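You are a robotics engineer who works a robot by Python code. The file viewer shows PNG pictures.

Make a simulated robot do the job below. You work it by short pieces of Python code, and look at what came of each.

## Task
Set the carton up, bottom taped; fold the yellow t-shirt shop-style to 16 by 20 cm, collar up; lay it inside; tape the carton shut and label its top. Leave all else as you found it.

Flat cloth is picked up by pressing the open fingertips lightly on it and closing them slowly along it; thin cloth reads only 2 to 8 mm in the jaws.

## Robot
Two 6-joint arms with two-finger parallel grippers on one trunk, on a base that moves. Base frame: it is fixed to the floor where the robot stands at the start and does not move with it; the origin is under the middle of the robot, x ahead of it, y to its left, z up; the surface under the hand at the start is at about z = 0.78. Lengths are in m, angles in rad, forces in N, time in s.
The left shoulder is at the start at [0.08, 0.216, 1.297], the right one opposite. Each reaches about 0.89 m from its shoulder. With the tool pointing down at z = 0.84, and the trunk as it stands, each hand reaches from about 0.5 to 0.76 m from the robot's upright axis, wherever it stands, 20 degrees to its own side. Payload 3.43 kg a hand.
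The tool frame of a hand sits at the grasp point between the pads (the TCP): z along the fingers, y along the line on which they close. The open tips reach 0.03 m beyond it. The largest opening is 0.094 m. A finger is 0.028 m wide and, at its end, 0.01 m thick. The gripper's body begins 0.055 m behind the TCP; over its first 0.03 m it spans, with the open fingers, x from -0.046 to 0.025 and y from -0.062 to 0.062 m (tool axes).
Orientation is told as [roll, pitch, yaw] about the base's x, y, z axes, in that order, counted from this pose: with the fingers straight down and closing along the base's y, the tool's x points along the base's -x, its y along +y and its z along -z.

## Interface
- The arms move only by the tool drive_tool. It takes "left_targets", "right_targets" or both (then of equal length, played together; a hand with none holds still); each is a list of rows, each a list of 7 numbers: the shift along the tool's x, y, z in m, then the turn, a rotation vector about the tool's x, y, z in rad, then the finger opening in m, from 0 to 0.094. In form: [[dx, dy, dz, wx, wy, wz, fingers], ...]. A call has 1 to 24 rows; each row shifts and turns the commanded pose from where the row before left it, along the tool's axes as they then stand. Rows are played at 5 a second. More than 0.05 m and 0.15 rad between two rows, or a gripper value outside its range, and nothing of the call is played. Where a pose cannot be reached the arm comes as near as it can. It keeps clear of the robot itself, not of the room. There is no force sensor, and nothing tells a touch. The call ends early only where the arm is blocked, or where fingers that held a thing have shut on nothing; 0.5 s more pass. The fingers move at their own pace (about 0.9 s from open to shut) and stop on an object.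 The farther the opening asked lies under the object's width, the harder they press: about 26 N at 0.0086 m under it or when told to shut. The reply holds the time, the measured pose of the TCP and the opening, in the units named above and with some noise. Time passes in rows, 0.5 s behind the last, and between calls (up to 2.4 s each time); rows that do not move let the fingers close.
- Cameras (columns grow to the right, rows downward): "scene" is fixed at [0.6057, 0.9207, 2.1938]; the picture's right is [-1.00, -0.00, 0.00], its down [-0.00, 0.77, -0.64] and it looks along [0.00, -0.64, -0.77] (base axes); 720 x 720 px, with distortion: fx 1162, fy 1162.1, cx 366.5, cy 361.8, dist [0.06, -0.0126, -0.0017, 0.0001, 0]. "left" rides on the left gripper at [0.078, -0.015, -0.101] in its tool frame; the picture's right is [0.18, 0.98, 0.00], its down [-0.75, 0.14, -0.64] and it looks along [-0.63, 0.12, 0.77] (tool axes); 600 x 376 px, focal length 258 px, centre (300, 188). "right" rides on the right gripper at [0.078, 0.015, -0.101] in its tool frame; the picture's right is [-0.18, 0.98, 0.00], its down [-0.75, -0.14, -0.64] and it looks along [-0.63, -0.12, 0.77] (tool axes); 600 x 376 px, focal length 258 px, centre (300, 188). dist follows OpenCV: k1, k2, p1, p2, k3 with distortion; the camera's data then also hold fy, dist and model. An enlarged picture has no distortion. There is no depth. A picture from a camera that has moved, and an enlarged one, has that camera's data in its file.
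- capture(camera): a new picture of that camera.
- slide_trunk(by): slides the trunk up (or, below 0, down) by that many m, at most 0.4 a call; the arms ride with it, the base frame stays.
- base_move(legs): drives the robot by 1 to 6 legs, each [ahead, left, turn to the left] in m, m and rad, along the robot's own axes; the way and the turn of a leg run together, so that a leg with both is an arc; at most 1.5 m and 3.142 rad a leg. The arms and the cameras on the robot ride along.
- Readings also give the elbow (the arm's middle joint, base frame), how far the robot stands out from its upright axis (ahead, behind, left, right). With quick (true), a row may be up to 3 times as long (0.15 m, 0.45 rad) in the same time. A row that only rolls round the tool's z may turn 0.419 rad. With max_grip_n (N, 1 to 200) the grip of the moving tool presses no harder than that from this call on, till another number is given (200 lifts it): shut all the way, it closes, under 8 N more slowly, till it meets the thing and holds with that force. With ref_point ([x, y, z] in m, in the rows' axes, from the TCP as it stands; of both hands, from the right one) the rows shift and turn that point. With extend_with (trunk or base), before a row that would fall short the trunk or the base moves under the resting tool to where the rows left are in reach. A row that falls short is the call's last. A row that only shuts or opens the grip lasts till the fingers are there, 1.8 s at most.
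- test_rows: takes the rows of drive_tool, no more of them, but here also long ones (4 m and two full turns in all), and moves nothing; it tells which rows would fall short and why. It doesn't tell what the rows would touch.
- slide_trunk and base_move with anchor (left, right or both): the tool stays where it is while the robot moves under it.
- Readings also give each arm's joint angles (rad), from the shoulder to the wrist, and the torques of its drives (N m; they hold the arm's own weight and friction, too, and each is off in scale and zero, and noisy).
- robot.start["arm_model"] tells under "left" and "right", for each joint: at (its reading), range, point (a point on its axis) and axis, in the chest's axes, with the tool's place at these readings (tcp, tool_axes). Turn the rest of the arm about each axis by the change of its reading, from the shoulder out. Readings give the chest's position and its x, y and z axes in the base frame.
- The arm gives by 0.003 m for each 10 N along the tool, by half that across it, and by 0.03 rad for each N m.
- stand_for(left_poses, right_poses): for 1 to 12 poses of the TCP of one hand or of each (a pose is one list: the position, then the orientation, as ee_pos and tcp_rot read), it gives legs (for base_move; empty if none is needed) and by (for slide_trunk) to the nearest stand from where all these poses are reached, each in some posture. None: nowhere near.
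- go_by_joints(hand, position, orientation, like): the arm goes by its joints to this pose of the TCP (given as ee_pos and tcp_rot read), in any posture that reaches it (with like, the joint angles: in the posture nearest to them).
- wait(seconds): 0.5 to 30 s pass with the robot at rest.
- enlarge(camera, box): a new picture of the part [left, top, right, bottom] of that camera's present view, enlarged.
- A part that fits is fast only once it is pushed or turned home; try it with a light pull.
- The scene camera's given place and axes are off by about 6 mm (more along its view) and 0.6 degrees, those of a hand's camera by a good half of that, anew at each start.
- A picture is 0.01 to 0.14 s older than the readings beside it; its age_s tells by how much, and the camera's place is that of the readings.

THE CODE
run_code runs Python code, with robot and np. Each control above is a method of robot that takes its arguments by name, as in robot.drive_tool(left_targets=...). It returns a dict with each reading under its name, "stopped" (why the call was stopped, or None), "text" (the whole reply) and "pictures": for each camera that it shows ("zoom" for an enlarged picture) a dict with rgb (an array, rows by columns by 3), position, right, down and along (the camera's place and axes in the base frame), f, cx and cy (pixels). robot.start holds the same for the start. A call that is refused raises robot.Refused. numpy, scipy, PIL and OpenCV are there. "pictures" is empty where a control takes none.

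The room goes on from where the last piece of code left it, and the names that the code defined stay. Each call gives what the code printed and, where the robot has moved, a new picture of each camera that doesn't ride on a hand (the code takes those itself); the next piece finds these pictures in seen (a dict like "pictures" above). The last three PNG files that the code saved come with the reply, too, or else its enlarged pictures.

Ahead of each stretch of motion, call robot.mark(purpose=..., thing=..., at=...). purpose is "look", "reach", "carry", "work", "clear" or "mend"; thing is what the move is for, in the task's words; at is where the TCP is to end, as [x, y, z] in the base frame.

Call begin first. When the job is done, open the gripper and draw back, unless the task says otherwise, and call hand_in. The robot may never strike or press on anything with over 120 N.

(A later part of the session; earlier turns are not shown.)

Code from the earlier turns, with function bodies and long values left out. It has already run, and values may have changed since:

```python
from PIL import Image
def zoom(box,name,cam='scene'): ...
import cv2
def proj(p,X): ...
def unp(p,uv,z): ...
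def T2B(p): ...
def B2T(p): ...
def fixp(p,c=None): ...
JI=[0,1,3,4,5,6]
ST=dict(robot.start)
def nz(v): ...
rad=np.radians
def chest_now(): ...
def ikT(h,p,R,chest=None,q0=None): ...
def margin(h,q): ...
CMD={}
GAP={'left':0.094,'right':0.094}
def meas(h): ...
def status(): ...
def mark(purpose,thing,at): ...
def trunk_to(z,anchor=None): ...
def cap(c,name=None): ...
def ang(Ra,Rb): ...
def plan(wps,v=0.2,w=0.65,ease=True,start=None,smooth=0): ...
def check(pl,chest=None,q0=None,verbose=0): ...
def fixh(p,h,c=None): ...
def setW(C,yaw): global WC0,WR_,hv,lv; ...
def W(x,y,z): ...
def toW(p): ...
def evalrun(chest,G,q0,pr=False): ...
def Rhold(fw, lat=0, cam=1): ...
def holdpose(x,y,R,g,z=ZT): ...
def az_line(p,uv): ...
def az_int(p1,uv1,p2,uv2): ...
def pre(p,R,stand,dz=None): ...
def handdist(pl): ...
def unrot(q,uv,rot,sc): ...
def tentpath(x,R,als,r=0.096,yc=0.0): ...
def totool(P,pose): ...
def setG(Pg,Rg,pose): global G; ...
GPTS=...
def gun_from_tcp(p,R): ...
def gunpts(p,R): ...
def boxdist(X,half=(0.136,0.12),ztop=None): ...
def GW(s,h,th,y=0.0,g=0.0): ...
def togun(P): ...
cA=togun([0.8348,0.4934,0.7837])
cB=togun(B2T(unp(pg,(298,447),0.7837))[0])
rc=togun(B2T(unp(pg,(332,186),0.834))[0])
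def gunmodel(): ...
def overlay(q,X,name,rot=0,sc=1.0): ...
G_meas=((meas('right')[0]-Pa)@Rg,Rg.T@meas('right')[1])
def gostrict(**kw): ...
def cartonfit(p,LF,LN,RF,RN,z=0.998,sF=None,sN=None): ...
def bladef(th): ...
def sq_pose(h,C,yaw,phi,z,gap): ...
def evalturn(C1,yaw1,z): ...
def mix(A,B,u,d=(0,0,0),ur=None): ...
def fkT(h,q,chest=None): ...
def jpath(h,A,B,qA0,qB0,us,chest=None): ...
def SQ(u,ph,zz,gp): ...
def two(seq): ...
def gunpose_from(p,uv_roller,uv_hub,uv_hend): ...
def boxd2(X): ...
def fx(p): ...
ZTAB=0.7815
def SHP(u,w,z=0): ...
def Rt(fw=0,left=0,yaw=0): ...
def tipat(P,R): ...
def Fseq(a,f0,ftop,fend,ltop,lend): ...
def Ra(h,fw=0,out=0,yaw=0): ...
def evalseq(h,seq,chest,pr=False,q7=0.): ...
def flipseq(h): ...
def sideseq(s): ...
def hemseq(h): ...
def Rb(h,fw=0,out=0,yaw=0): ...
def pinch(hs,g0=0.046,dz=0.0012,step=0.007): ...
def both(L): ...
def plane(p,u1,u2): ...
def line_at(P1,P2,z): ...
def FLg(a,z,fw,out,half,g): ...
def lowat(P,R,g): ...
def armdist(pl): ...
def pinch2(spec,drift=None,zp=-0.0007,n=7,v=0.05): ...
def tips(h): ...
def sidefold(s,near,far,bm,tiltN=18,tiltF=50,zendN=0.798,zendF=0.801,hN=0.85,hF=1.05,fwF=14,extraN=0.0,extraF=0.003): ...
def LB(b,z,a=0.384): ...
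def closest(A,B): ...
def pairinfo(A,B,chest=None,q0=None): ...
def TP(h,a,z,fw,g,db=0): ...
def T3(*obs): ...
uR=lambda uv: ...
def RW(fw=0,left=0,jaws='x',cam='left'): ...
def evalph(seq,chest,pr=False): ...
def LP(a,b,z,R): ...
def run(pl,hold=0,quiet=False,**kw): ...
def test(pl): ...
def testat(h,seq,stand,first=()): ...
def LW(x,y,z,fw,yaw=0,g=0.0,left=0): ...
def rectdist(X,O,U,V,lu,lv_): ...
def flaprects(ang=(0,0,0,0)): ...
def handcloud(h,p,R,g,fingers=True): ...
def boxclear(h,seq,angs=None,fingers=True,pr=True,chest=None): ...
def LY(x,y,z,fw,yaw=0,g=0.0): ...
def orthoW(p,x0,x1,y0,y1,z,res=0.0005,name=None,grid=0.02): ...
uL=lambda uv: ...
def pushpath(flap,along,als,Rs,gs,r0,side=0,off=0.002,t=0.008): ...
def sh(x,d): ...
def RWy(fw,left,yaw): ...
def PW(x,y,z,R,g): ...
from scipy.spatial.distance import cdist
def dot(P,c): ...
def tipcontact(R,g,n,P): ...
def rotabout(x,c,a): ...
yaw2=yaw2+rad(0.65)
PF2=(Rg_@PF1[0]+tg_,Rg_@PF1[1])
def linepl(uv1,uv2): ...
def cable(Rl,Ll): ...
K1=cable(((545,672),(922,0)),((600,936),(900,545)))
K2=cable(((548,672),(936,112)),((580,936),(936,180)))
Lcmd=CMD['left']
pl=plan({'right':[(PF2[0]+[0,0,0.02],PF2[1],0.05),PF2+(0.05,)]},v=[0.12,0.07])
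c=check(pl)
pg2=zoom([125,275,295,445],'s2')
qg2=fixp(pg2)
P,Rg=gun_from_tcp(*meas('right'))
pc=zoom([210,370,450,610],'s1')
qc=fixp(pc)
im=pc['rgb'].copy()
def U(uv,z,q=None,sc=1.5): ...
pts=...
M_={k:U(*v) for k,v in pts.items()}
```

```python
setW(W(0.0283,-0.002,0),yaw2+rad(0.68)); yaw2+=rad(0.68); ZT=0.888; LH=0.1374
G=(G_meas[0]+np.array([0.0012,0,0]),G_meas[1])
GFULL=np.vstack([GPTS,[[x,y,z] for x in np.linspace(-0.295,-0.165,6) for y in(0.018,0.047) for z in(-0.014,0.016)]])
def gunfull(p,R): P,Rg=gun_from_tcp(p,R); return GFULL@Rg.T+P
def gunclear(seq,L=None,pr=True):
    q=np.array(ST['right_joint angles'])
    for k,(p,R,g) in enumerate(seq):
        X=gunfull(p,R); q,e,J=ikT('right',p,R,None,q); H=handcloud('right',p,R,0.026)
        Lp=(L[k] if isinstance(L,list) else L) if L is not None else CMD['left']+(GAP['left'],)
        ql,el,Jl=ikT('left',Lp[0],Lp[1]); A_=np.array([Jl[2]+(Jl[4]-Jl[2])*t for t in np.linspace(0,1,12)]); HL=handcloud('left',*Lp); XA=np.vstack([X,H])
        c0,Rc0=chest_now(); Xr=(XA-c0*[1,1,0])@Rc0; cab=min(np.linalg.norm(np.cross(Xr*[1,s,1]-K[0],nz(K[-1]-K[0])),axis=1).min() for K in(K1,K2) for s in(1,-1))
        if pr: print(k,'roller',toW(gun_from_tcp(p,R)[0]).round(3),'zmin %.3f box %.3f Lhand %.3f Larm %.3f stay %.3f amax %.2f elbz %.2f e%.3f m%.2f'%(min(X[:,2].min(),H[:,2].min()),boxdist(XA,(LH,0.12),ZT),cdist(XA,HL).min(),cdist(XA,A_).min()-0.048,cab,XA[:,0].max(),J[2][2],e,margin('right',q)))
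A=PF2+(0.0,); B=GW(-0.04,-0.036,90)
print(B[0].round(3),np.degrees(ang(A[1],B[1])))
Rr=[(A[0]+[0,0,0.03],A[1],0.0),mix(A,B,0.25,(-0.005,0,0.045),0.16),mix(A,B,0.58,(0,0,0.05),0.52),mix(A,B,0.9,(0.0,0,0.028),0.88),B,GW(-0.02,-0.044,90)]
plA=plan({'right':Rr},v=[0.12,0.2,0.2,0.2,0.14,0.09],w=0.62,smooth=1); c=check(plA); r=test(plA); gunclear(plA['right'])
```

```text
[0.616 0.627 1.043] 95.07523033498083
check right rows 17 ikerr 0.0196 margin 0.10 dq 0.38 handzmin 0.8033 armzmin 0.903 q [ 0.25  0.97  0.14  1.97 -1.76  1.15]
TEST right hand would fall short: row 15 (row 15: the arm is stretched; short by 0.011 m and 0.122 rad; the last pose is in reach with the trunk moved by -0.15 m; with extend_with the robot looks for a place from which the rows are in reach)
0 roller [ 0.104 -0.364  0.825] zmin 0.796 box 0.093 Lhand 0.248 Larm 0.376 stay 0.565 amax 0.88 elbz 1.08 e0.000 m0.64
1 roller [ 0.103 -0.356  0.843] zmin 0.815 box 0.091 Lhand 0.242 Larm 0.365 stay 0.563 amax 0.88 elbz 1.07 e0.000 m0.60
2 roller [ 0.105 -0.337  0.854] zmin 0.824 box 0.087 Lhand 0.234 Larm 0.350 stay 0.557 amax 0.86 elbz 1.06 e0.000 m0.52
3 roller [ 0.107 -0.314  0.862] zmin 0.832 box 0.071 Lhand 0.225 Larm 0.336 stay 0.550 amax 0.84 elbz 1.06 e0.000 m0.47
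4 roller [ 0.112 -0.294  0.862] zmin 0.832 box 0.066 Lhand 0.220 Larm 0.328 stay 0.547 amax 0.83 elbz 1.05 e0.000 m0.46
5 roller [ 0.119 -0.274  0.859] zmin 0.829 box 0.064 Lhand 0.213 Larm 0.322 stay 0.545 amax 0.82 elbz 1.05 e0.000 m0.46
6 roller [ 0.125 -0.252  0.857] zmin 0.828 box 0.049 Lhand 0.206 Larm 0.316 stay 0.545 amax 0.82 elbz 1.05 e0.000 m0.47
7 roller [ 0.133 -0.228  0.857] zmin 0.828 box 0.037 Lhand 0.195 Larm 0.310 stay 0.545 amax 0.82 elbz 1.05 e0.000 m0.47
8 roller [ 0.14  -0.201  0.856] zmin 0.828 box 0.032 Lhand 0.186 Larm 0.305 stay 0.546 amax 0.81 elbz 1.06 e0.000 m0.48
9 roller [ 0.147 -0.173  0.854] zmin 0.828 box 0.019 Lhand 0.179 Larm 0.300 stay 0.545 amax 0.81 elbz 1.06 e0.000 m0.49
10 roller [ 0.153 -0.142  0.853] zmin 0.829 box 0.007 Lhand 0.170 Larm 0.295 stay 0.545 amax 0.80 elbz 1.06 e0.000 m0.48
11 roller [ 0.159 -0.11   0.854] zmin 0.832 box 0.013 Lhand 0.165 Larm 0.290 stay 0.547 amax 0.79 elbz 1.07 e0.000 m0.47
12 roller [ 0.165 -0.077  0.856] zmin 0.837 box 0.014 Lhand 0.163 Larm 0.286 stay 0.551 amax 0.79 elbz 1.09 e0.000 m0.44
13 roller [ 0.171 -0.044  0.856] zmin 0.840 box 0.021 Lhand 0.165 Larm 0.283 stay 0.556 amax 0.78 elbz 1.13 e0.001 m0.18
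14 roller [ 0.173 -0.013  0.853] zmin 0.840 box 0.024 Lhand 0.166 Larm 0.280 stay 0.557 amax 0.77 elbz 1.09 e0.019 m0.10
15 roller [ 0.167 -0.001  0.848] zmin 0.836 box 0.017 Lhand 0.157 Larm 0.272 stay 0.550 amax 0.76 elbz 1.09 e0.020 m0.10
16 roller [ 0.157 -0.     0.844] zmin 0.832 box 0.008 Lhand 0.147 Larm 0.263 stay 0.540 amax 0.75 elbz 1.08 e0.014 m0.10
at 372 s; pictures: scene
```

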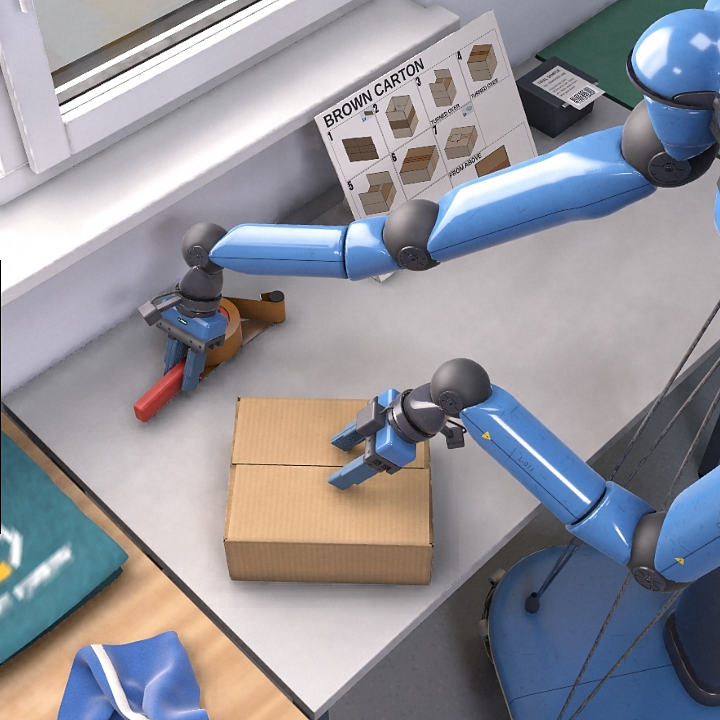

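```python
for x in[(-0.024,-0.044,90),(-0.02,-0.044,88),(-0.006,-0.044,88),(-0.006,-0.044,90),(-0.028,0.0,86),(-0.025,0.03,84)]:
    qq,e,J=ikT('right',*GW(*x)[:2],None,np.array([0.25,0.7,0,0.8,2.0,-1.6,1.4])); print(x,qq[JI].round(2),round(e,4))
B=GW(-0.022,0.035,86)
Rr=[(A[0]+[0,0,0.03],A[1],0.0),mix(A,B,0.25,(-0.005,0,0.05),0.16),mix(A,B,0.6,(0,0,0.055),0.55),mix(A,B,0.92,(0.0,0,0.02),0.92),GW(-0.026,0.005,86),GW(-0.022,-0.036,88),GW(-0.016,-0.044,88)]
plA=plan({'right':Rr},v=[0.12,0.2,0.2,0.2,0.14,0.11,0.07],w=0.62,smooth=1); c=check(plA); r=test(plA); gunclear(plA['right'])
```

```text
(-0.024, -0.044, 90) [ 0.25  1.    0.08  1.97 -1.77  1.12] 0.0157
(-0.02, -0.044, 88) [ 0.25  0.86  0.37  1.99 -1.72  1.23] 0.0073
(-0.006, -0.044, 88) [ 0.25  0.8   0.47  1.99 -1.71  1.27] 0.0001
(-0.006, -0.044, 90) [ 0.25  0.86  0.36  1.99 -1.71  1.25] 0.0001
(-0.028, 0.0, 86) [ 0.25  0.82  0.58  2.   -1.67  1.36] 0.0
(-0.025, 0.03, 84) [ 0.25  0.75  0.82  2.01 -1.61  1.48] 0.0
check right rows 20 ikerr 0.0029 margin 0.13 dq 0.23 handzmin 0.8026 armzmin 0.902 q [ 0.25  0.95  0.17  1.97 -1.76  1.13]
TEST right hand would fall short: row 20 (row 20: the arm is stretched; short by 0.008 m and 0.0 rad; the last pose is in reach with the trunk moved by -0.15 m; with extend_with the robot looks for a place from which the rows are in reach)
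0 roller [ 0.104 -0.365  0.824] zmin 0.796 box 0.093 Lhand 0.249 Larm 0.377 stay 0.565 amax 0.88 elbz 1.08 e0.000 m0.63
1 roller [ 0.102 -0.359  0.844] zmin 0.816 box 0.092 Lhand 0.244 Larm 0.366 stay 0.564 amax 0.88 elbz 1.07 e0.000 m0.60
2 roller [ 0.102 -0.345  0.859] zmin 0.830 box 0.092 Lhand 0.236 Larm 0.351 stay 0.559 amax 0.86 elbz 1.06 e0.000 m0.51
3 roller [ 0.101 -0.327  0.875] zmin 0.845 box 0.074 Lhand 0.229 Larm 0.335 stay 0.552 amax 0.85 elbz 1.05 e0.000 m0.44
4 roller [ 0.102 -0.309  0.886] zmin 0.856 box 0.065 Lhand 0.220 Larm 0.323 stay 0.547 amax 0.83 elbz 1.05 e0.000 m0.40
5 roller [ 0.106 -0.291  0.889] zmin 0.858 box 0.071 Lhand 0.211 Larm 0.314 stay 0.545 amax 0.82 elbz 1.05 e0.000 m0.38
6 roller [ 0.111 -0.273  0.89 ] zmin 0.860 box 0.066 Lhand 0.207 Larm 0.306 stay 0.543 amax 0.81 elbz 1.05 e0.000 m0.38
7 roller [ 0.117 -0.252  0.892] zmin 0.863 box 0.058 Lhand 0.197 Larm 0.299 stay 0.543 amax 0.81 elbz 1.05 e0.000 m0.39
8 roller [ 0.122 -0.229  0.896] zmin 0.867 box 0.058 Lhand 0.189 Larm 0.292 stay 0.543 amax 0.81 elbz 1.04 e0.000 m0.40
9 roller [ 0.128 -0.204  0.899] zmin 0.872 box 0.043 Lhand 0.181 Larm 0.286 stay 0.544 amax 0.80 elbz 1.04 e0.000 m0.42
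10 roller [ 0.134 -0.178  0.901] zmin 0.875 box 0.029 Lhand 0.169 Larm 0.280 stay 0.543 amax 0.80 elbz 1.04 e0.000 m0.44
11 roller [ 0.139 -0.15   0.902] zmin 0.878 box 0.003 Lhand 0.157 Larm 0.273 stay 0.543 amax 0.79 elbz 1.04 e0.000 m0.45
12 roller [ 0.145 -0.12   0.904] zmin 0.882 box 0.001 Lhand 0.146 Larm 0.267 stay 0.544 amax 0.78 elbz 1.04 e0.000 m0.46
13 roller [ 0.15  -0.089  0.909] zmin 0.889 box 0.007 Lhand 0.140 Larm 0.262 stay 0.546 amax 0.77 elbz 1.05 e0.000 m0.47
14 roller [ 0.154 -0.057  0.912] zmin 0.895 box 0.014 Lhand 0.142 Larm 0.257 stay 0.550 amax 0.76 elbz 1.05 e0.000 m0.46
15 roller [ 0.159 -0.026  0.905] zmin 0.891 box 0.016 Lhand 0.146 Larm 0.254 stay 0.554 amax 0.76 elbz 1.06 e0.000 m0.42
16 roller [ 0.163 -0.003  0.888] zmin 0.876 box 0.014 Lhand 0.149 Larm 0.255 stay 0.554 amax 0.75 elbz 1.08 e0.000 m0.34
17 roller [0.16  0.    0.868] zmin 0.856 box 0.011 Lhand 0.150 Larm 0.255 stay 0.547 amax 0.75 elbz 1.09 e0.000 m0.31
18 roller [ 0.157 -0.     0.853] zmin 0.841 box 0.007 Lhand 0.146 Larm 0.255 stay 0.541 amax 0.75 elbz 1.12 e0.001 m0.18
19 roller [0.153 0.    0.844] zmin 0.832 box 0.004 Lhand 0.140 Larm 0.253 stay 0.536 amax 0.74 elbz 1.11 e0.003 m0.13
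at 372 s; pictures: scene
```

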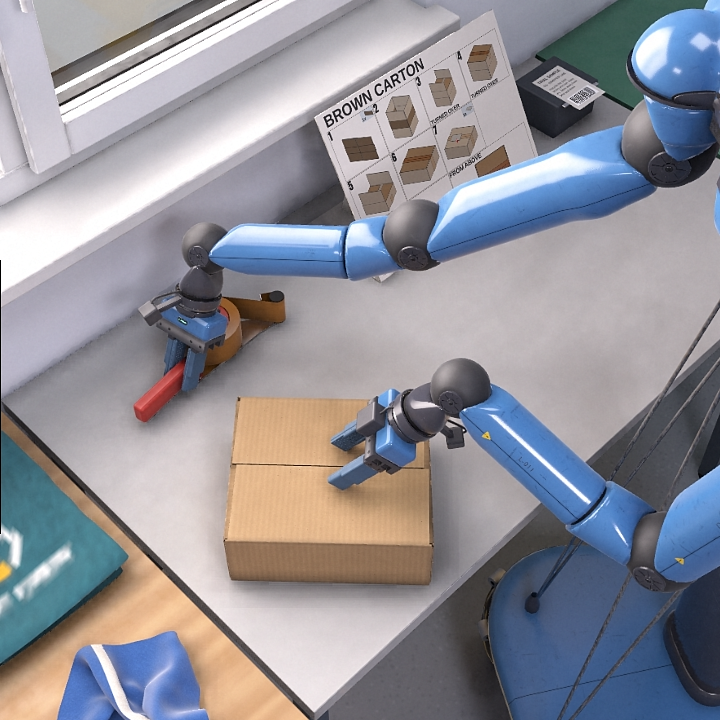

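```python
B=GW(-0.022,0.05,86)
Rr=[(A[0]+[0,0,0.03],A[1],0.0),mix(A,B,0.25,(-0.005,0,0.05),0.16),mix(A,B,0.6,(0,0,0.068),0.55),mix(A,B,0.92,(0.0,0,0.028),0.92),GW(-0.027,0.018,88)]
plA=plan({'right':Rr},v=[0.12,0.2,0.2,0.2,0.12],w=0.62,smooth=1); c=check(plA); r=test(plA); gunclear(plA['right'][8:])
ch=(*chest_now()[0][:2],1.255,rad(59.6))
RUN3=[(-0.027,-0.027,88),(-0.018,-0.044,90),(-0.006,-0.044,90),(0.006,0.007,87),(0.08,0.007,76),(0.15,0.007,62),(0.21,0.007,46),(0.268,0.007,30),(0.280,-0.01,25),(0.280,-0.065,25),(0.282,-0.055,55)]
c2=check({'right':[GW(*x) for x in RUN3]},chest=ch,q0={'right':c['right'][0]},verbose=1)
qq,e,J=ikT('right',*PF2,ch,np.array([0.4,0.8,0,0.6,0.4,-1.3,1.9])); print('return',qq[JI].round(2),e)
```

```text
check right rows 18 ikerr 0.0001 margin 0.37 dq 0.14 handzmin 0.8025 armzmin 0.902 q [ 0.25  0.81  0.66  2.01 -1.62  1.45]
TEST every row is in reach
0 roller [ 0.122 -0.232  0.913] zmin 0.884 box 0.068 Lhand 0.194 Larm 0.293 stay 0.546 amax 0.81 elbz 1.05 e0.000 m0.38
1 roller [ 0.128 -0.208  0.919] zmin 0.891 box 0.060 Lhand 0.185 Larm 0.286 stay 0.548 amax 0.80 elbz 1.05 e0.000 m0.40
2 roller [ 0.133 -0.181  0.923] zmin 0.896 box 0.041 Lhand 0.173 Larm 0.280 stay 0.548 amax 0.80 elbz 1.05 e0.000 m0.42
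3 roller [ 0.139 -0.154  0.924] zmin 0.899 box 0.019 Lhand 0.159 Larm 0.273 stay 0.547 amax 0.79 elbz 1.05 e0.000 m0.44
4 roller [ 0.144 -0.124  0.926] zmin 0.904 box 0.018 Lhand 0.148 Larm 0.267 stay 0.548 amax 0.78 elbz 1.05 e0.000 m0.46
5 roller [ 0.149 -0.094  0.93 ] zmin 0.910 box 0.026 Lhand 0.142 Larm 0.261 stay 0.550 amax 0.78 elbz 1.05 e0.000 m0.47
6 roller [ 0.154 -0.063  0.934] zmin 0.917 box 0.034 Lhand 0.144 Larm 0.257 stay 0.554 amax 0.77 elbz 1.05 e0.000 m0.47
7 roller [ 0.159 -0.034  0.931] zmin 0.916 box 0.034 Lhand 0.149 Larm 0.256 stay 0.558 amax 0.76 elbz 1.06 e0.000 m0.46
8 roller [ 0.162 -0.012  0.918] zmin 0.905 box 0.026 Lhand 0.148 Larm 0.257 stay 0.558 amax 0.75 elbz 1.07 e0.000 m0.42
9 roller [ 0.164 -0.     0.906] zmin 0.894 box 0.021 Lhand 0.150 Larm 0.259 stay 0.558 amax 0.75 elbz 1.08 e0.000 m0.38
   right 0 [0.602 0.613 1.053] q [ 0.25  0.81  0.66  2.01 -1.62  1.45] e0.000 elb [0.52 0.26 1.03] wr [0.74 0.48 0.97]
   right 1 [0.6   0.611 1.035] q [ 0.25  0.81  0.62  2.   -1.63  1.44] e0.000 elb [0.52 0.26 1.03] wr [0.73 0.48 0.95]
   right 2 [0.592 0.603 1.035] q [ 0.25  0.73  0.75  2.01 -1.6   1.49] e0.000 elb [0.5  0.25 1.01] wr [0.72 0.47 0.95]
   right 3 [0.576 0.587 1.087] q [ 0.25  0.64  1.09  2.01 -1.52  1.66] e0.000 elb [0.49 0.23 0.99] wr [0.71 0.46 1.  ]
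   right 4 [0.498 0.508 1.088] q [ 0.25  0.36  1.57  2.01 -1.52  1.67] e0.000 elb [0.43 0.17 0.93] wr [0.65 0.39 1.  ]
   right 5 [0.416 0.425 1.079] q [ 0.25  0.1   1.92  2.01 -1.58  1.53] e0.000 elb [0.37 0.11 0.9 ] wr [0.58 0.32 1.  ]
   right 6 [0.34  0.348 1.055] q [ 0.24 -0.15  2.16  1.99 -1.7   1.27] e0.000 elb [0.3  0.04 0.89] wr [0.51 0.26 0.99]
   right 7 [0.271 0.278 1.019] q [ 0.24 -0.41  2.31  1.91 -1.85  0.9 ] e0.000 elb [ 0.24 -0.02  0.91] wr [0.46 0.2  0.98]
   right 8 [0.256 0.262 0.989] q [ 0.24 -0.48  2.28  1.85 -1.9   0.71] e0.000 elb [ 0.22 -0.04  0.92] wr [0.44 0.19 0.95]
   right 9 [0.256 0.262 0.934] q [ 0.24 -0.48  2.11  1.79 -1.95  0.53] e0.000 elb [ 0.22 -0.04  0.92] wr [0.44 0.19 0.9 ]
   right 10 [0.308 0.316 1.008] q [ 0.24 -0.34  2.14  1.98 -1.72  1.22] e0.000 elb [ 0.25 -0.01  0.9 ] wr [0.48 0.22 0.94]
check right rows 11 ikerr 0.0000 margin 0.06 dq 0.69 handzmin 0.8493 armzmin 0.846 q [ 0.24 -0.34  2.14  1.98 -1.72  1.22]
return [ 0.41  0.81  0.81  0.4  -1.43  1.98] 1.641490341249578e-05
at 372 s; pictures: scene
```

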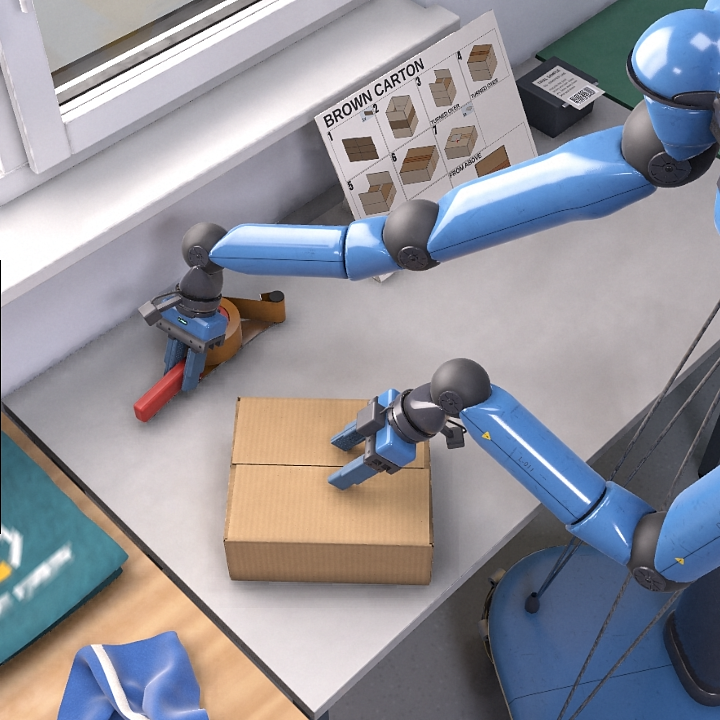

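```python
mark('carry','tape gun to the far wall of the carton',GW(-0.006,-0.044,90)[0])
r=run(plA)
Lcmd=CMD['left']; Rcmd=CMD['right']; z0=ST['chest position'][2]
if not r['stopped']:
    r=trunk_to(1.265,anchor='left'); dzt=ST['chest position'][2]-z0
    CMD['left']=Lcmd; CMD['right']=(Rcmd[0]+[0,0,dzt],Rcmd[1]); status()
pc=zoom([120,330,320,530],'s1'); qc=fixp(pc); im=pc['rgb'].copy()
for X in gunfull(*meas('right')):
    u=proj(qc,T2B(X))[0]; cv2.circle(im,(int(round(u[0])),int(round(u[1]))),1,(0,255,0),-1)
Image.fromarray(im).save('s1.png')
qL=fixh(cap('left'),'left')
print(toW(gun_from_tcp(*meas('right'))[0]).round(4))
```

```text
left p [0.4384 0.4665 0.9174] err mm [-0.3  0.   1.7] rot err [-0.001 -0.001 -0.004] gap 0.0538 q [-0.8   0.21  1.85 -0.35 -1.41  0.48] tau [ 0.24 13.71  5.31 -0.21  0.28  0.03]
right p [0.6026 0.6129 1.0972] err mm [ 0.7  0.2 -0.7] rot err [-0.003  0.004 -0.006] gap 0.0263 q [ 0.25  0.8   0.68  2.01 -1.61  1.46] tau [-0.95 23.19  6.34  1.2  -0.29 -0.23]
t 375.7 chest [0.0892 0.097  1.3006] yaw 59.6 stopped None
left p [0.4386 0.4667 0.9178] err mm [0. 0. 0.] rot err [0. 0. 0.] gap 0.0538 q [-0.8   0.25  1.92 -0.35 -1.52  0.44] tau [ 0.41 15.44  4.89 -0.37  0.38  0.11]
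right p [0.6032 0.6133 1.0623] err mm [0. 0. 0.] rot err [0. 0. 0.] gap 0.0263 q [ 0.25  0.8   0.68  2.01 -1.61  1.46] tau [-1.34 23.09  5.59  1.12 -0.37 -0.24]
t 376.8 chest [0.0892 0.097  1.2648] yaw 59.6 stopped None
left p [0.4386 0.4667 0.9178] err mm [-0.1  0.2  2.1] rot err [-0.001  0.001 -0.005] gap 0.0538 q [-0.8   0.25  1.92 -0.35 -1.52  0.44] tau [ 0.41 15.44  4.89 -0.37  0.38  0.11]
right p [0.6032 0.6133 1.0623] err mm [1.3 0.6 0.2] rot err [-0.003  0.004 -0.004] gap 0.0263 q [ 0.25  0.8   0.68  2.01 -1.61  1.46] tau [-1.34 23.09  5.59  1.12 -0.37 -0.24]
t 376.8 chest [0.0892 0.097  1.2648] yaw 59.6 stopped None
[ 0.1649 -0.0003  0.8705]
at 377 s; pictures: scene, s1.png, left.png
```

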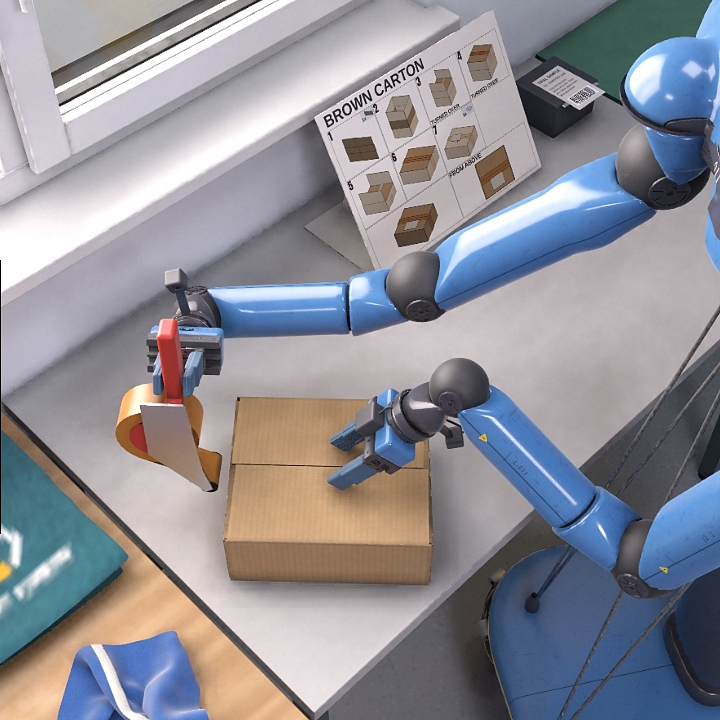

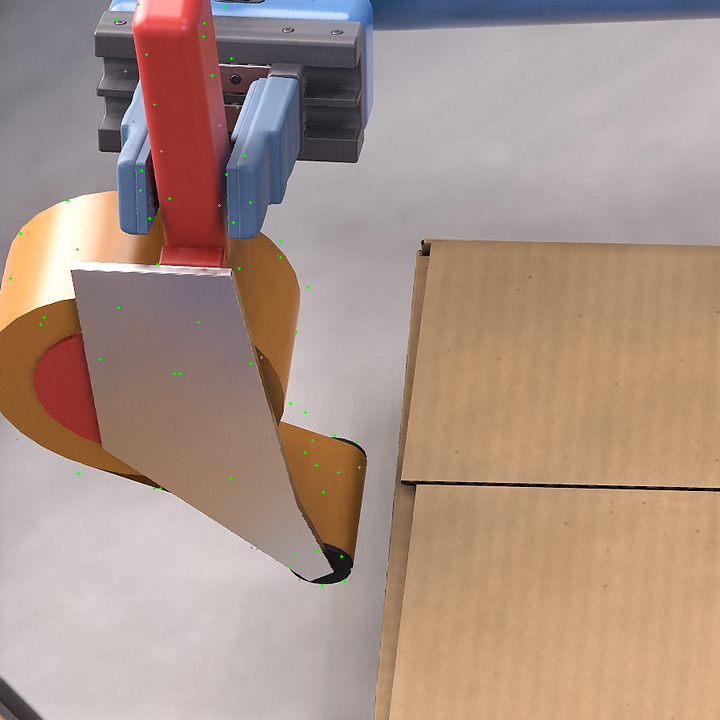

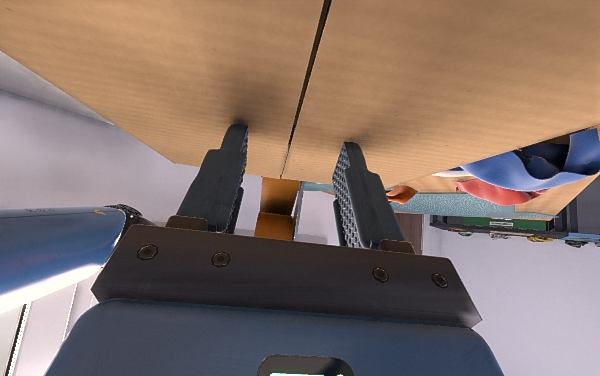

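```python
Rr=[GW(*x) for x in[(-0.021,-0.038,89),(-0.013,-0.045,90),(-0.0055,-0.045,90),(-0.0055,-0.040,90),(-0.005,-0.008,89),(-0.002,0.002,88),(0.006,0.007,87),(0.02,0.008,86),(0.085,0.007,78)]]
pl=plan({'right':Rr},v=[0.08,0.05,0.03,0.025,0.05,0.04,0.04,0.05,0.07],w=0.5); c=check(pl); r=test(pl); gunclear(pl['right'][-2:])
assert c['right'][1]<0.002 and 'every row' in r['text']
mark('work','tape the top seam of the carton',Rr[-1][0])
r=run(pl)
pc=zoom([190,330,450,590],'s1'); qc=fixp(pc)
qL=fixh(cap('left'),'left')
print(toW(gun_from_tcp(*meas('right'))[0]).round(4))
```

```text
check right rows 21 ikerr 0.0001 margin 0.36 dq 0.07 handzmin 0.9456 armzmin 0.891 q [ 0.25  0.34  1.56  2.   -1.52  1.68]
TEST every row is in reach
0 roller [ 0.057 -0.     0.895] zmin 0.883 box -0.005 Lhand 0.044 Larm 0.131 stay 0.437 amax 0.66 elbz 0.94 e0.000 m0.49
1 roller [0.052 0.    0.895] zmin 0.883 box -0.005 Lhand 0.039 Larm 0.125 stay 0.431 amax 0.66 elbz 0.94 e0.000 m0.49
left p [0.4384 0.467  0.9165] err mm [-0.2  0.5  0.8] rot err [-0.001 -0.001 -0.006] gap 0.0538 q [-0.8   0.25  1.92 -0.35 -1.51  0.44] tau [ 0.35 15.13  6.11 -0.5   0.1   0.02]
right p [0.4999 0.5088 1.0907] err mm [ 0.4 -0.3  2.1] rot err [ 0.005  0.004 -0.002] gap 0.0263 q [ 0.24  0.34  1.56  2.01 -1.52  1.68] tau [-0.53 13.32  3.54  0.17 -0.08 -0.21]
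t 381.5 chest [0.089  0.0965 1.2648] yaw 59.6 stopped None
[0.0526 0.0008 0.8972]
at 381 s; pictures: scene, s1.png, left.png
```

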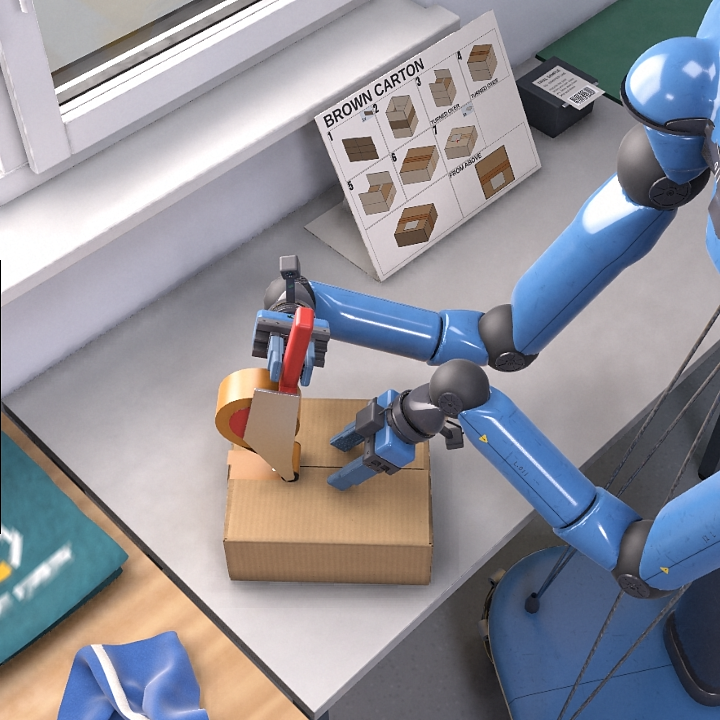

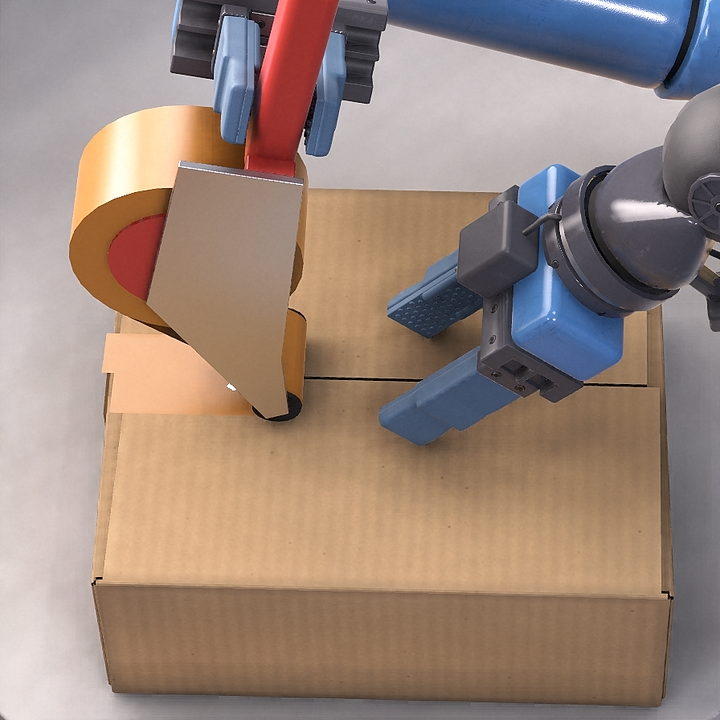

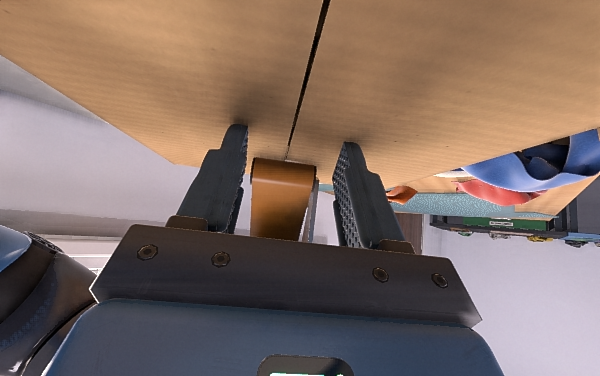

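```python
Rh2=Rhold(20,42); H2=(holdpose(-0.012,0.088,Rh2,0.004,0.8835),Rh2,0.004); A=CMD['left']+(0.055,)
Ll=[sh(A,(-0.004,0.002,0.018)),mix(A,H2,0.55,(0,0,0.03)),sh(H2,(0,0,0.016)),H2]
plA=plan({'left':Ll},v=[0.1,0.18,0.18,0.06],w=0.75); c=check(plA); r=test(plA); assert 'every row' in r['text']
gunclear([CMD['right']+(0.0,)]*len(plA['left']),plA['left'])
print([round(boxdist(handcloud('left',*x),(LH,0.12),ZT),3) for x in plA['left']])
Rr=[GW(*x) for x in[(0.15,0.007,62),(0.21,0.007,46),(0.262,0.007,31)]]
plB=plan({'right':Rr},v=0.075,w=0.42); c=check(plB); gunclear(plB['right'][::3],H2); r=test(plB)
```

```text
check left rows 9 ikerr 0.0000 margin 0.26 dq 0.21 handzmin 0.8805 armzmin 0.957 q [-0.21  0.34  1.74  0.72 -1.72  0.09]
TEST every row is in reach
0 roller [0.052 0.    0.895] zmin 0.883 box -0.005 Lhand 0.040 Larm 0.127 stay 0.432 amax 0.66 elbz 0.94 e0.000 m0.49
1 roller [0.052 0.    0.895] zmin 0.883 box -0.005 Lhand 0.036 Larm 0.126 stay 0.432 amax 0.66 elbz 0.94 e0.000 m0.49
2 roller [0.052 0.    0.895] zmin 0.883 box -0.005 Lhand 0.041 Larm 0.115 stay 0.432 amax 0.66 elbz 0.94 e0.000 m0.49
3 roller [0.052 0.    0.895] zmin 0.883 box -0.005 Lhand 0.035 Larm 0.115 stay 0.432 amax 0.66 elbz 0.94 e0.000 m0.49
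4 roller [0.052 0.    0.895] zmin 0.883 box -0.005 Lhand 0.033 Larm 0.125 stay 0.432 amax 0.66 elbz 0.94 e0.000 m0.49
5 roller [0.052 0.    0.895] zmin 0.883 box -0.005 Lhand 0.042 Larm 0.144 stay 0.432 amax 0.66 elbz 0.94 e0.000 m0.49
6 roller [0.052 0.    0.895] zmin 0.883 box -0.005 Lhand 0.057 Larm 0.169 stay 0.432 amax 0.66 elbz 0.94 e0.000 m0.49
7 roller [0.052 0.    0.895] zmin 0.883 box -0.005 Lhand 0.057 Larm 0.172 stay 0.432 amax 0.66 elbz 0.94 e0.000 m0.49
8 roller [0.052 0.    0.895] zmin 0.883 box -0.005 Lhand 0.057 Larm 0.172 stay 0.432 amax 0.66 elbz 0.94 e0.000 m0.49
[np.float64(0.005), np.float64(0.014), np.float64(0.014), np.float64(0.017), np.float64(0.016), np.float64(0.012), np.float64(0.01), np.float64(-0.001), np.float64(-0.006)]
check right rows 23 ikerr 0.0000 margin 0.16 dq 0.06 handzmin 0.9317 armzmin 0.856 q [ 0.24 -0.39  2.27  1.91 -1.85  0.9 ]
0 roller [0.048 0.    0.895] zmin 0.883 box -0.005 Lhand 0.055 Larm 0.170 stay 0.425 amax 0.65 elbz 0.93 e0.000 m0.49
1 roller [0.024 0.    0.893] zmin 0.882 box -0.006 Lhand 0.047 Larm 0.160 stay 0.383 amax 0.62 elbz 0.92 e0.000 m0.46
2 roller [-0.     0.     0.894] zmin 0.883 box -0.005 Lhand 0.047 Larm 0.158 stay 0.340 amax 0.60 elbz 0.91 e0.000 m0.43
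3 roller [-0.024  0.     0.894] zmin 0.882 box -0.006 Lhand 0.047 Larm 0.158 stay 0.295 amax 0.57 elbz 0.90 e0.000 m0.39
4 roller [-0.048  0.     0.893] zmin 0.881 box -0.007 Lhand 0.051 Larm 0.157 stay 0.241 amax 0.54 elbz 0.90 e0.000 m0.34
5 roller [-0.072  0.     0.895] zmin 0.883 box -0.005 Lhand 0.065 Larm 0.155 stay 0.187 amax 0.52 elbz 0.90 e0.000 m0.29
6 roller [-0.095  0.     0.894] zmin 0.882 box -0.006 Lhand 0.073 Larm 0.154 stay 0.134 amax 0.49 elbz 0.91 e0.000 m0.23
7 roller [-0.12  -0.     0.895] zmin 0.883 box -0.005 Lhand 0.094 Larm 0.153 stay 0.083 amax 0.46 elbz 0.91 e0.000 m0.17
TEST right hand would fall short: row 10, 11, 12, 13, 14, 15, 16, 17, 18, 19, 20, 21, 22, 23 (row 10: the arm would meet the other arm; short by 0.015 m and 0.035 rad; another posture of the arm reaches the last pose; with extend_with the robot looks for a place from which the rows are in reach)
at 381 s; pictures: scene
```

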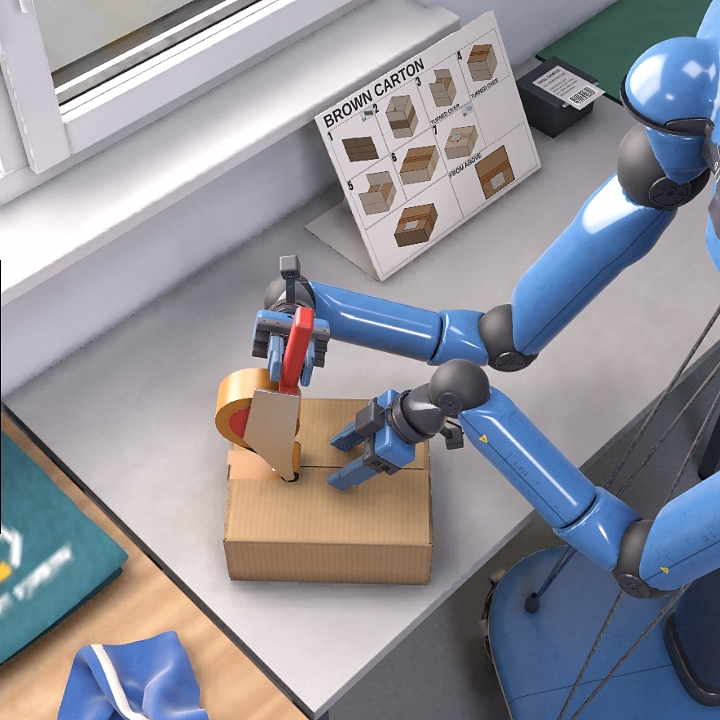

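```python
mark('work','carton: steady it beside the seam',H2[0])
r=run(plA)
r=test(plB)
pc=zoom([190,330,450,590],'s0')
if 'every row' in r['text']:
    mark('work','tape the top seam of the carton',Rr[-1][0])
    r=run(plB)
pc=zoom([210,370,490,650],'s1'); qc=fixp(pc)
print(toW(gun_from_tcp(*meas('right'))[0]).round(4))
```

```text
left p [0.3799 0.5531 0.9172] err mm [-1.   1.8  3.1] rot err [ 0.004 -0.005 -0.001] gap 0.0047 q [-0.21  0.35  1.75  0.73 -1.72  0.08] tau [-1.53 15.04  5.03  0.16  0.14  0.05]
right p [0.4994 0.5087 1.0907] err mm [-0.1 -0.4  2.1] rot err [0.004 0.001 0.   ] gap 0.0263 q [ 0.25  0.34  1.56  2.01 -1.52  1.68] tau [-1.6  14.08  4.06  0.21 -0.14 -0.08]
t 383.5 chest [0.0883 0.0963 1.265 ] yaw 59.6 stopped None
TEST every row is in reach
left p [0.38   0.5531 0.9172] err mm [-0.9  1.8  3.1] rot err [ 0.004 -0.005 -0.001] gap 0.0049 q [-0.21  0.35  1.75  0.73 -1.72  0.08] tau [-1.71 15.23  5.42  0.2   0.09  0.01]
right p [0.2764 0.2842 1.023 ] err mm [-0.7  0.1  1.3] rot err [ 0.003  0.003 -0.004] gap 0.0263 q [ 0.24 -0.39  2.27  1.91 -1.84  0.9 ] tau [-0.68  2.17  3.93  0.34  0.23  0.35]
t 388.5 chest [0.0885 0.0963 1.2649] yaw 59.6 stopped None
[-0.1249  0.0004  0.8964]
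at 389 s; pictures: scene, s0.png, s1.png
```

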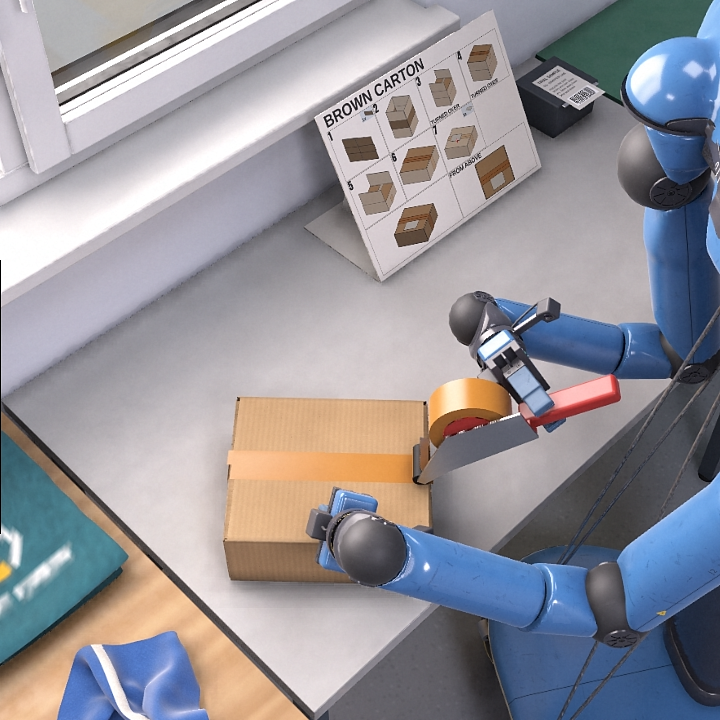

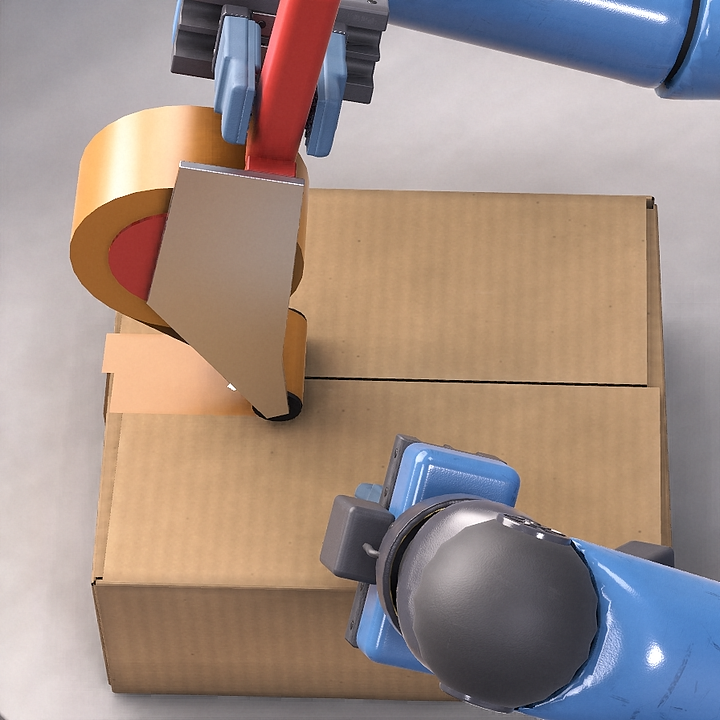

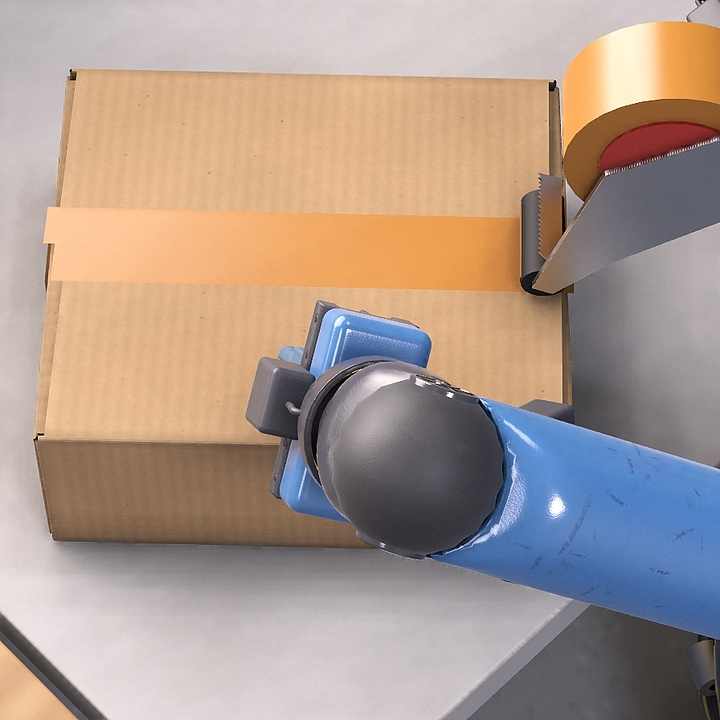

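```python
print(U((559,91),0.883,qc,1).round(4),U((571,400),0.883,qc,1).round(4),U((33,440),0.883,qc,1).round(4),U((65,81),0.883,qc,1).round(4))
Rr=[GW(*x) for x in[(0.269,0.0065,28),(0.276,0.003,26),(0.280,-0.003,25),(0.2805,-0.012,25),(0.2805,-0.067,25)]]
pl=plan({'right':Rr},v=[0.04,0.03,0.03,0.035,0.045],w=0.35); c=check(pl); r=test(pl); gunclear(pl['right'][::2],H2)
qR=fixh(cap('right'),'right'); qL=fixh(cap('left'),'left')
p=zoom([390,420,470,500],'s1'); q=fixp(p); im=p['rgb'].copy()
for X in gunfull(*meas('right')):
    u=proj(q,T2B(X))[0]; cv2.circle(im,(int(round(u[0])),int(round(u[1]))),2,(0,255,0),-1)
Image.fromarray(im).save('s1.png')
```

```text
[-0.1336 -0.1135  0.883 ] [-0.1384  0.0878  0.883 ] [0.135 0.119 0.883] [ 0.1419 -0.1131  0.883 ]
check right rows 15 ikerr 0.0001 margin 0.05 dq 0.04 handzmin 0.8473 armzmin 0.850 q [ 0.24 -0.48  2.07  1.77 -1.95  0.49]
TEST every row is in reach
0 roller [-0.126  0.     0.895] zmin 0.883 box -0.005 Lhand 0.100 Larm 0.153 stay 0.071 amax 0.46 elbz 0.92 e0.000 m0.15
1 roller [-0.133  0.     0.894] zmin 0.882 box -0.006 Lhand 0.107 Larm 0.151 stay 0.055 amax 0.45 elbz 0.92 e0.000 m0.13
2 roller [-0.139  0.     0.891] zmin 0.880 box -0.003 Lhand 0.108 Larm 0.151 stay 0.043 amax 0.44 elbz 0.92 e0.000 m0.12
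3 roller [-0.143  0.     0.884] zmin 0.873 box -0.006 Lhand 0.110 Larm 0.150 stay 0.035 amax 0.44 elbz 0.93 e0.000 m0.10
4 roller [-0.143  0.     0.869] zmin 0.857 box -0.006 Lhand 0.108 Larm 0.150 stay 0.032 amax 0.44 elbz 0.93 e0.000 m0.09
5 roller [-0.143  0.     0.851] zmin 0.840 box -0.006 Lhand 0.109 Larm 0.150 stay 0.028 amax 0.44 elbz 0.93 e0.000 m0.07
6 roller [-0.143  0.     0.834] zmin 0.823 box -0.006 Lhand 0.111 Larm 0.151 stay 0.025 amax 0.44 elbz 0.93 e0.000 m0.06
7 roller [-0.143  0.     0.821] zmin 0.810 box -0.006 Lhand 0.113 Larm 0.151 stay 0.023 amax 0.44 elbz 0.93 e0.000 m0.05
at 389 s; pictures: scene, right.png, left.png, s1.png
```

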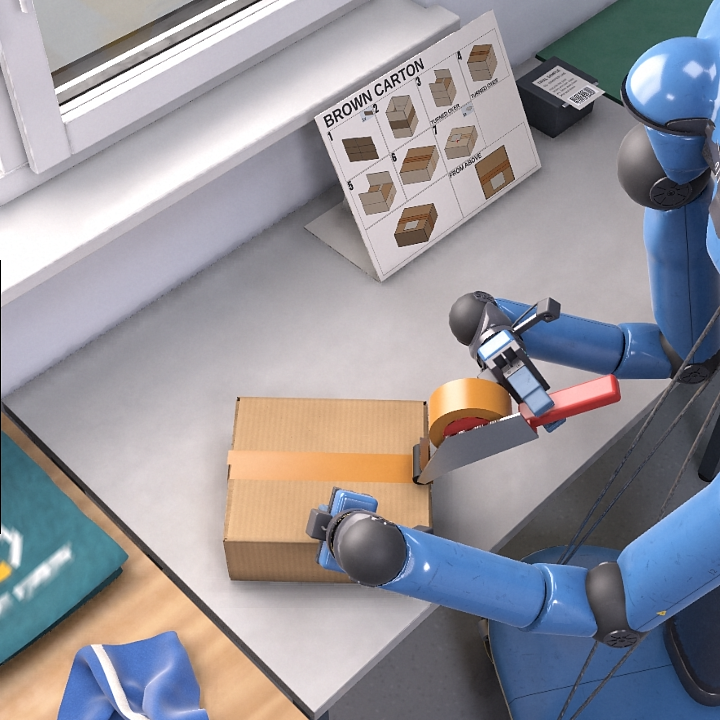

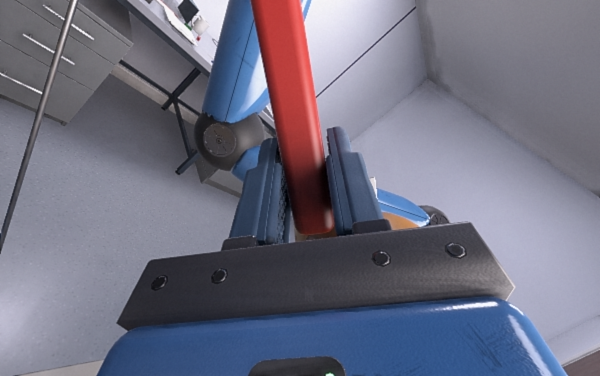

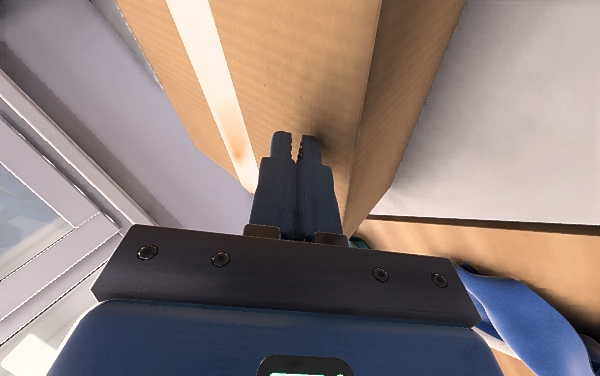

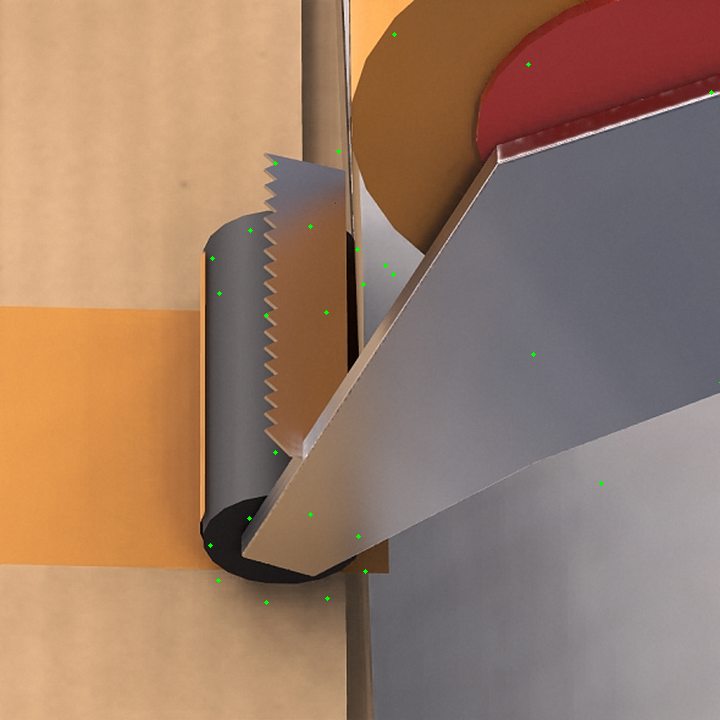

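```python
mark('work','tape down the near wall of the carton',Rr[-1][0])
r=run(pl)
p=zoom([380,410,500,530],'s1'); q=fixp(p); im=p['rgb'].copy()
for X in gunfull(*meas('right')):
    u=proj(q,T2B(X))[0]; cv2.circle(im,(int(round(u[0])),int(round(u[1]))),1,(0,255,0),-1)
Image.fromarray(im).save('s1.png')
print(toW(gun_from_tcp(*meas('right'))[0]).round(4))
```

```text
left p [0.38   0.5531 0.9172] err mm [-0.9  1.8  3.1] rot err [ 0.006 -0.007 -0.001] gap 0.0049 q [-0.21  0.35  1.75  0.73 -1.72  0.08] tau [-1.44 15.07  5.68  0.23 -0.01  0.08]
right p [0.2548 0.2616 0.9354] err mm [-0.6 -0.5  3.7] rot err [ 0.033 -0.025 -0.004] gap 0.0371 q [ 0.24 -0.48  2.09  1.77 -1.96  0.47] tau [-0.8  -1.41  1.89 -0.39 -0.11  2.09]
t 392.0 chest [0.0883 0.096  1.2648] yaw 59.6 stopped None
[-0.1394 -0.0001  0.8313]
at 392 s; pictures: scene, s1.png
```

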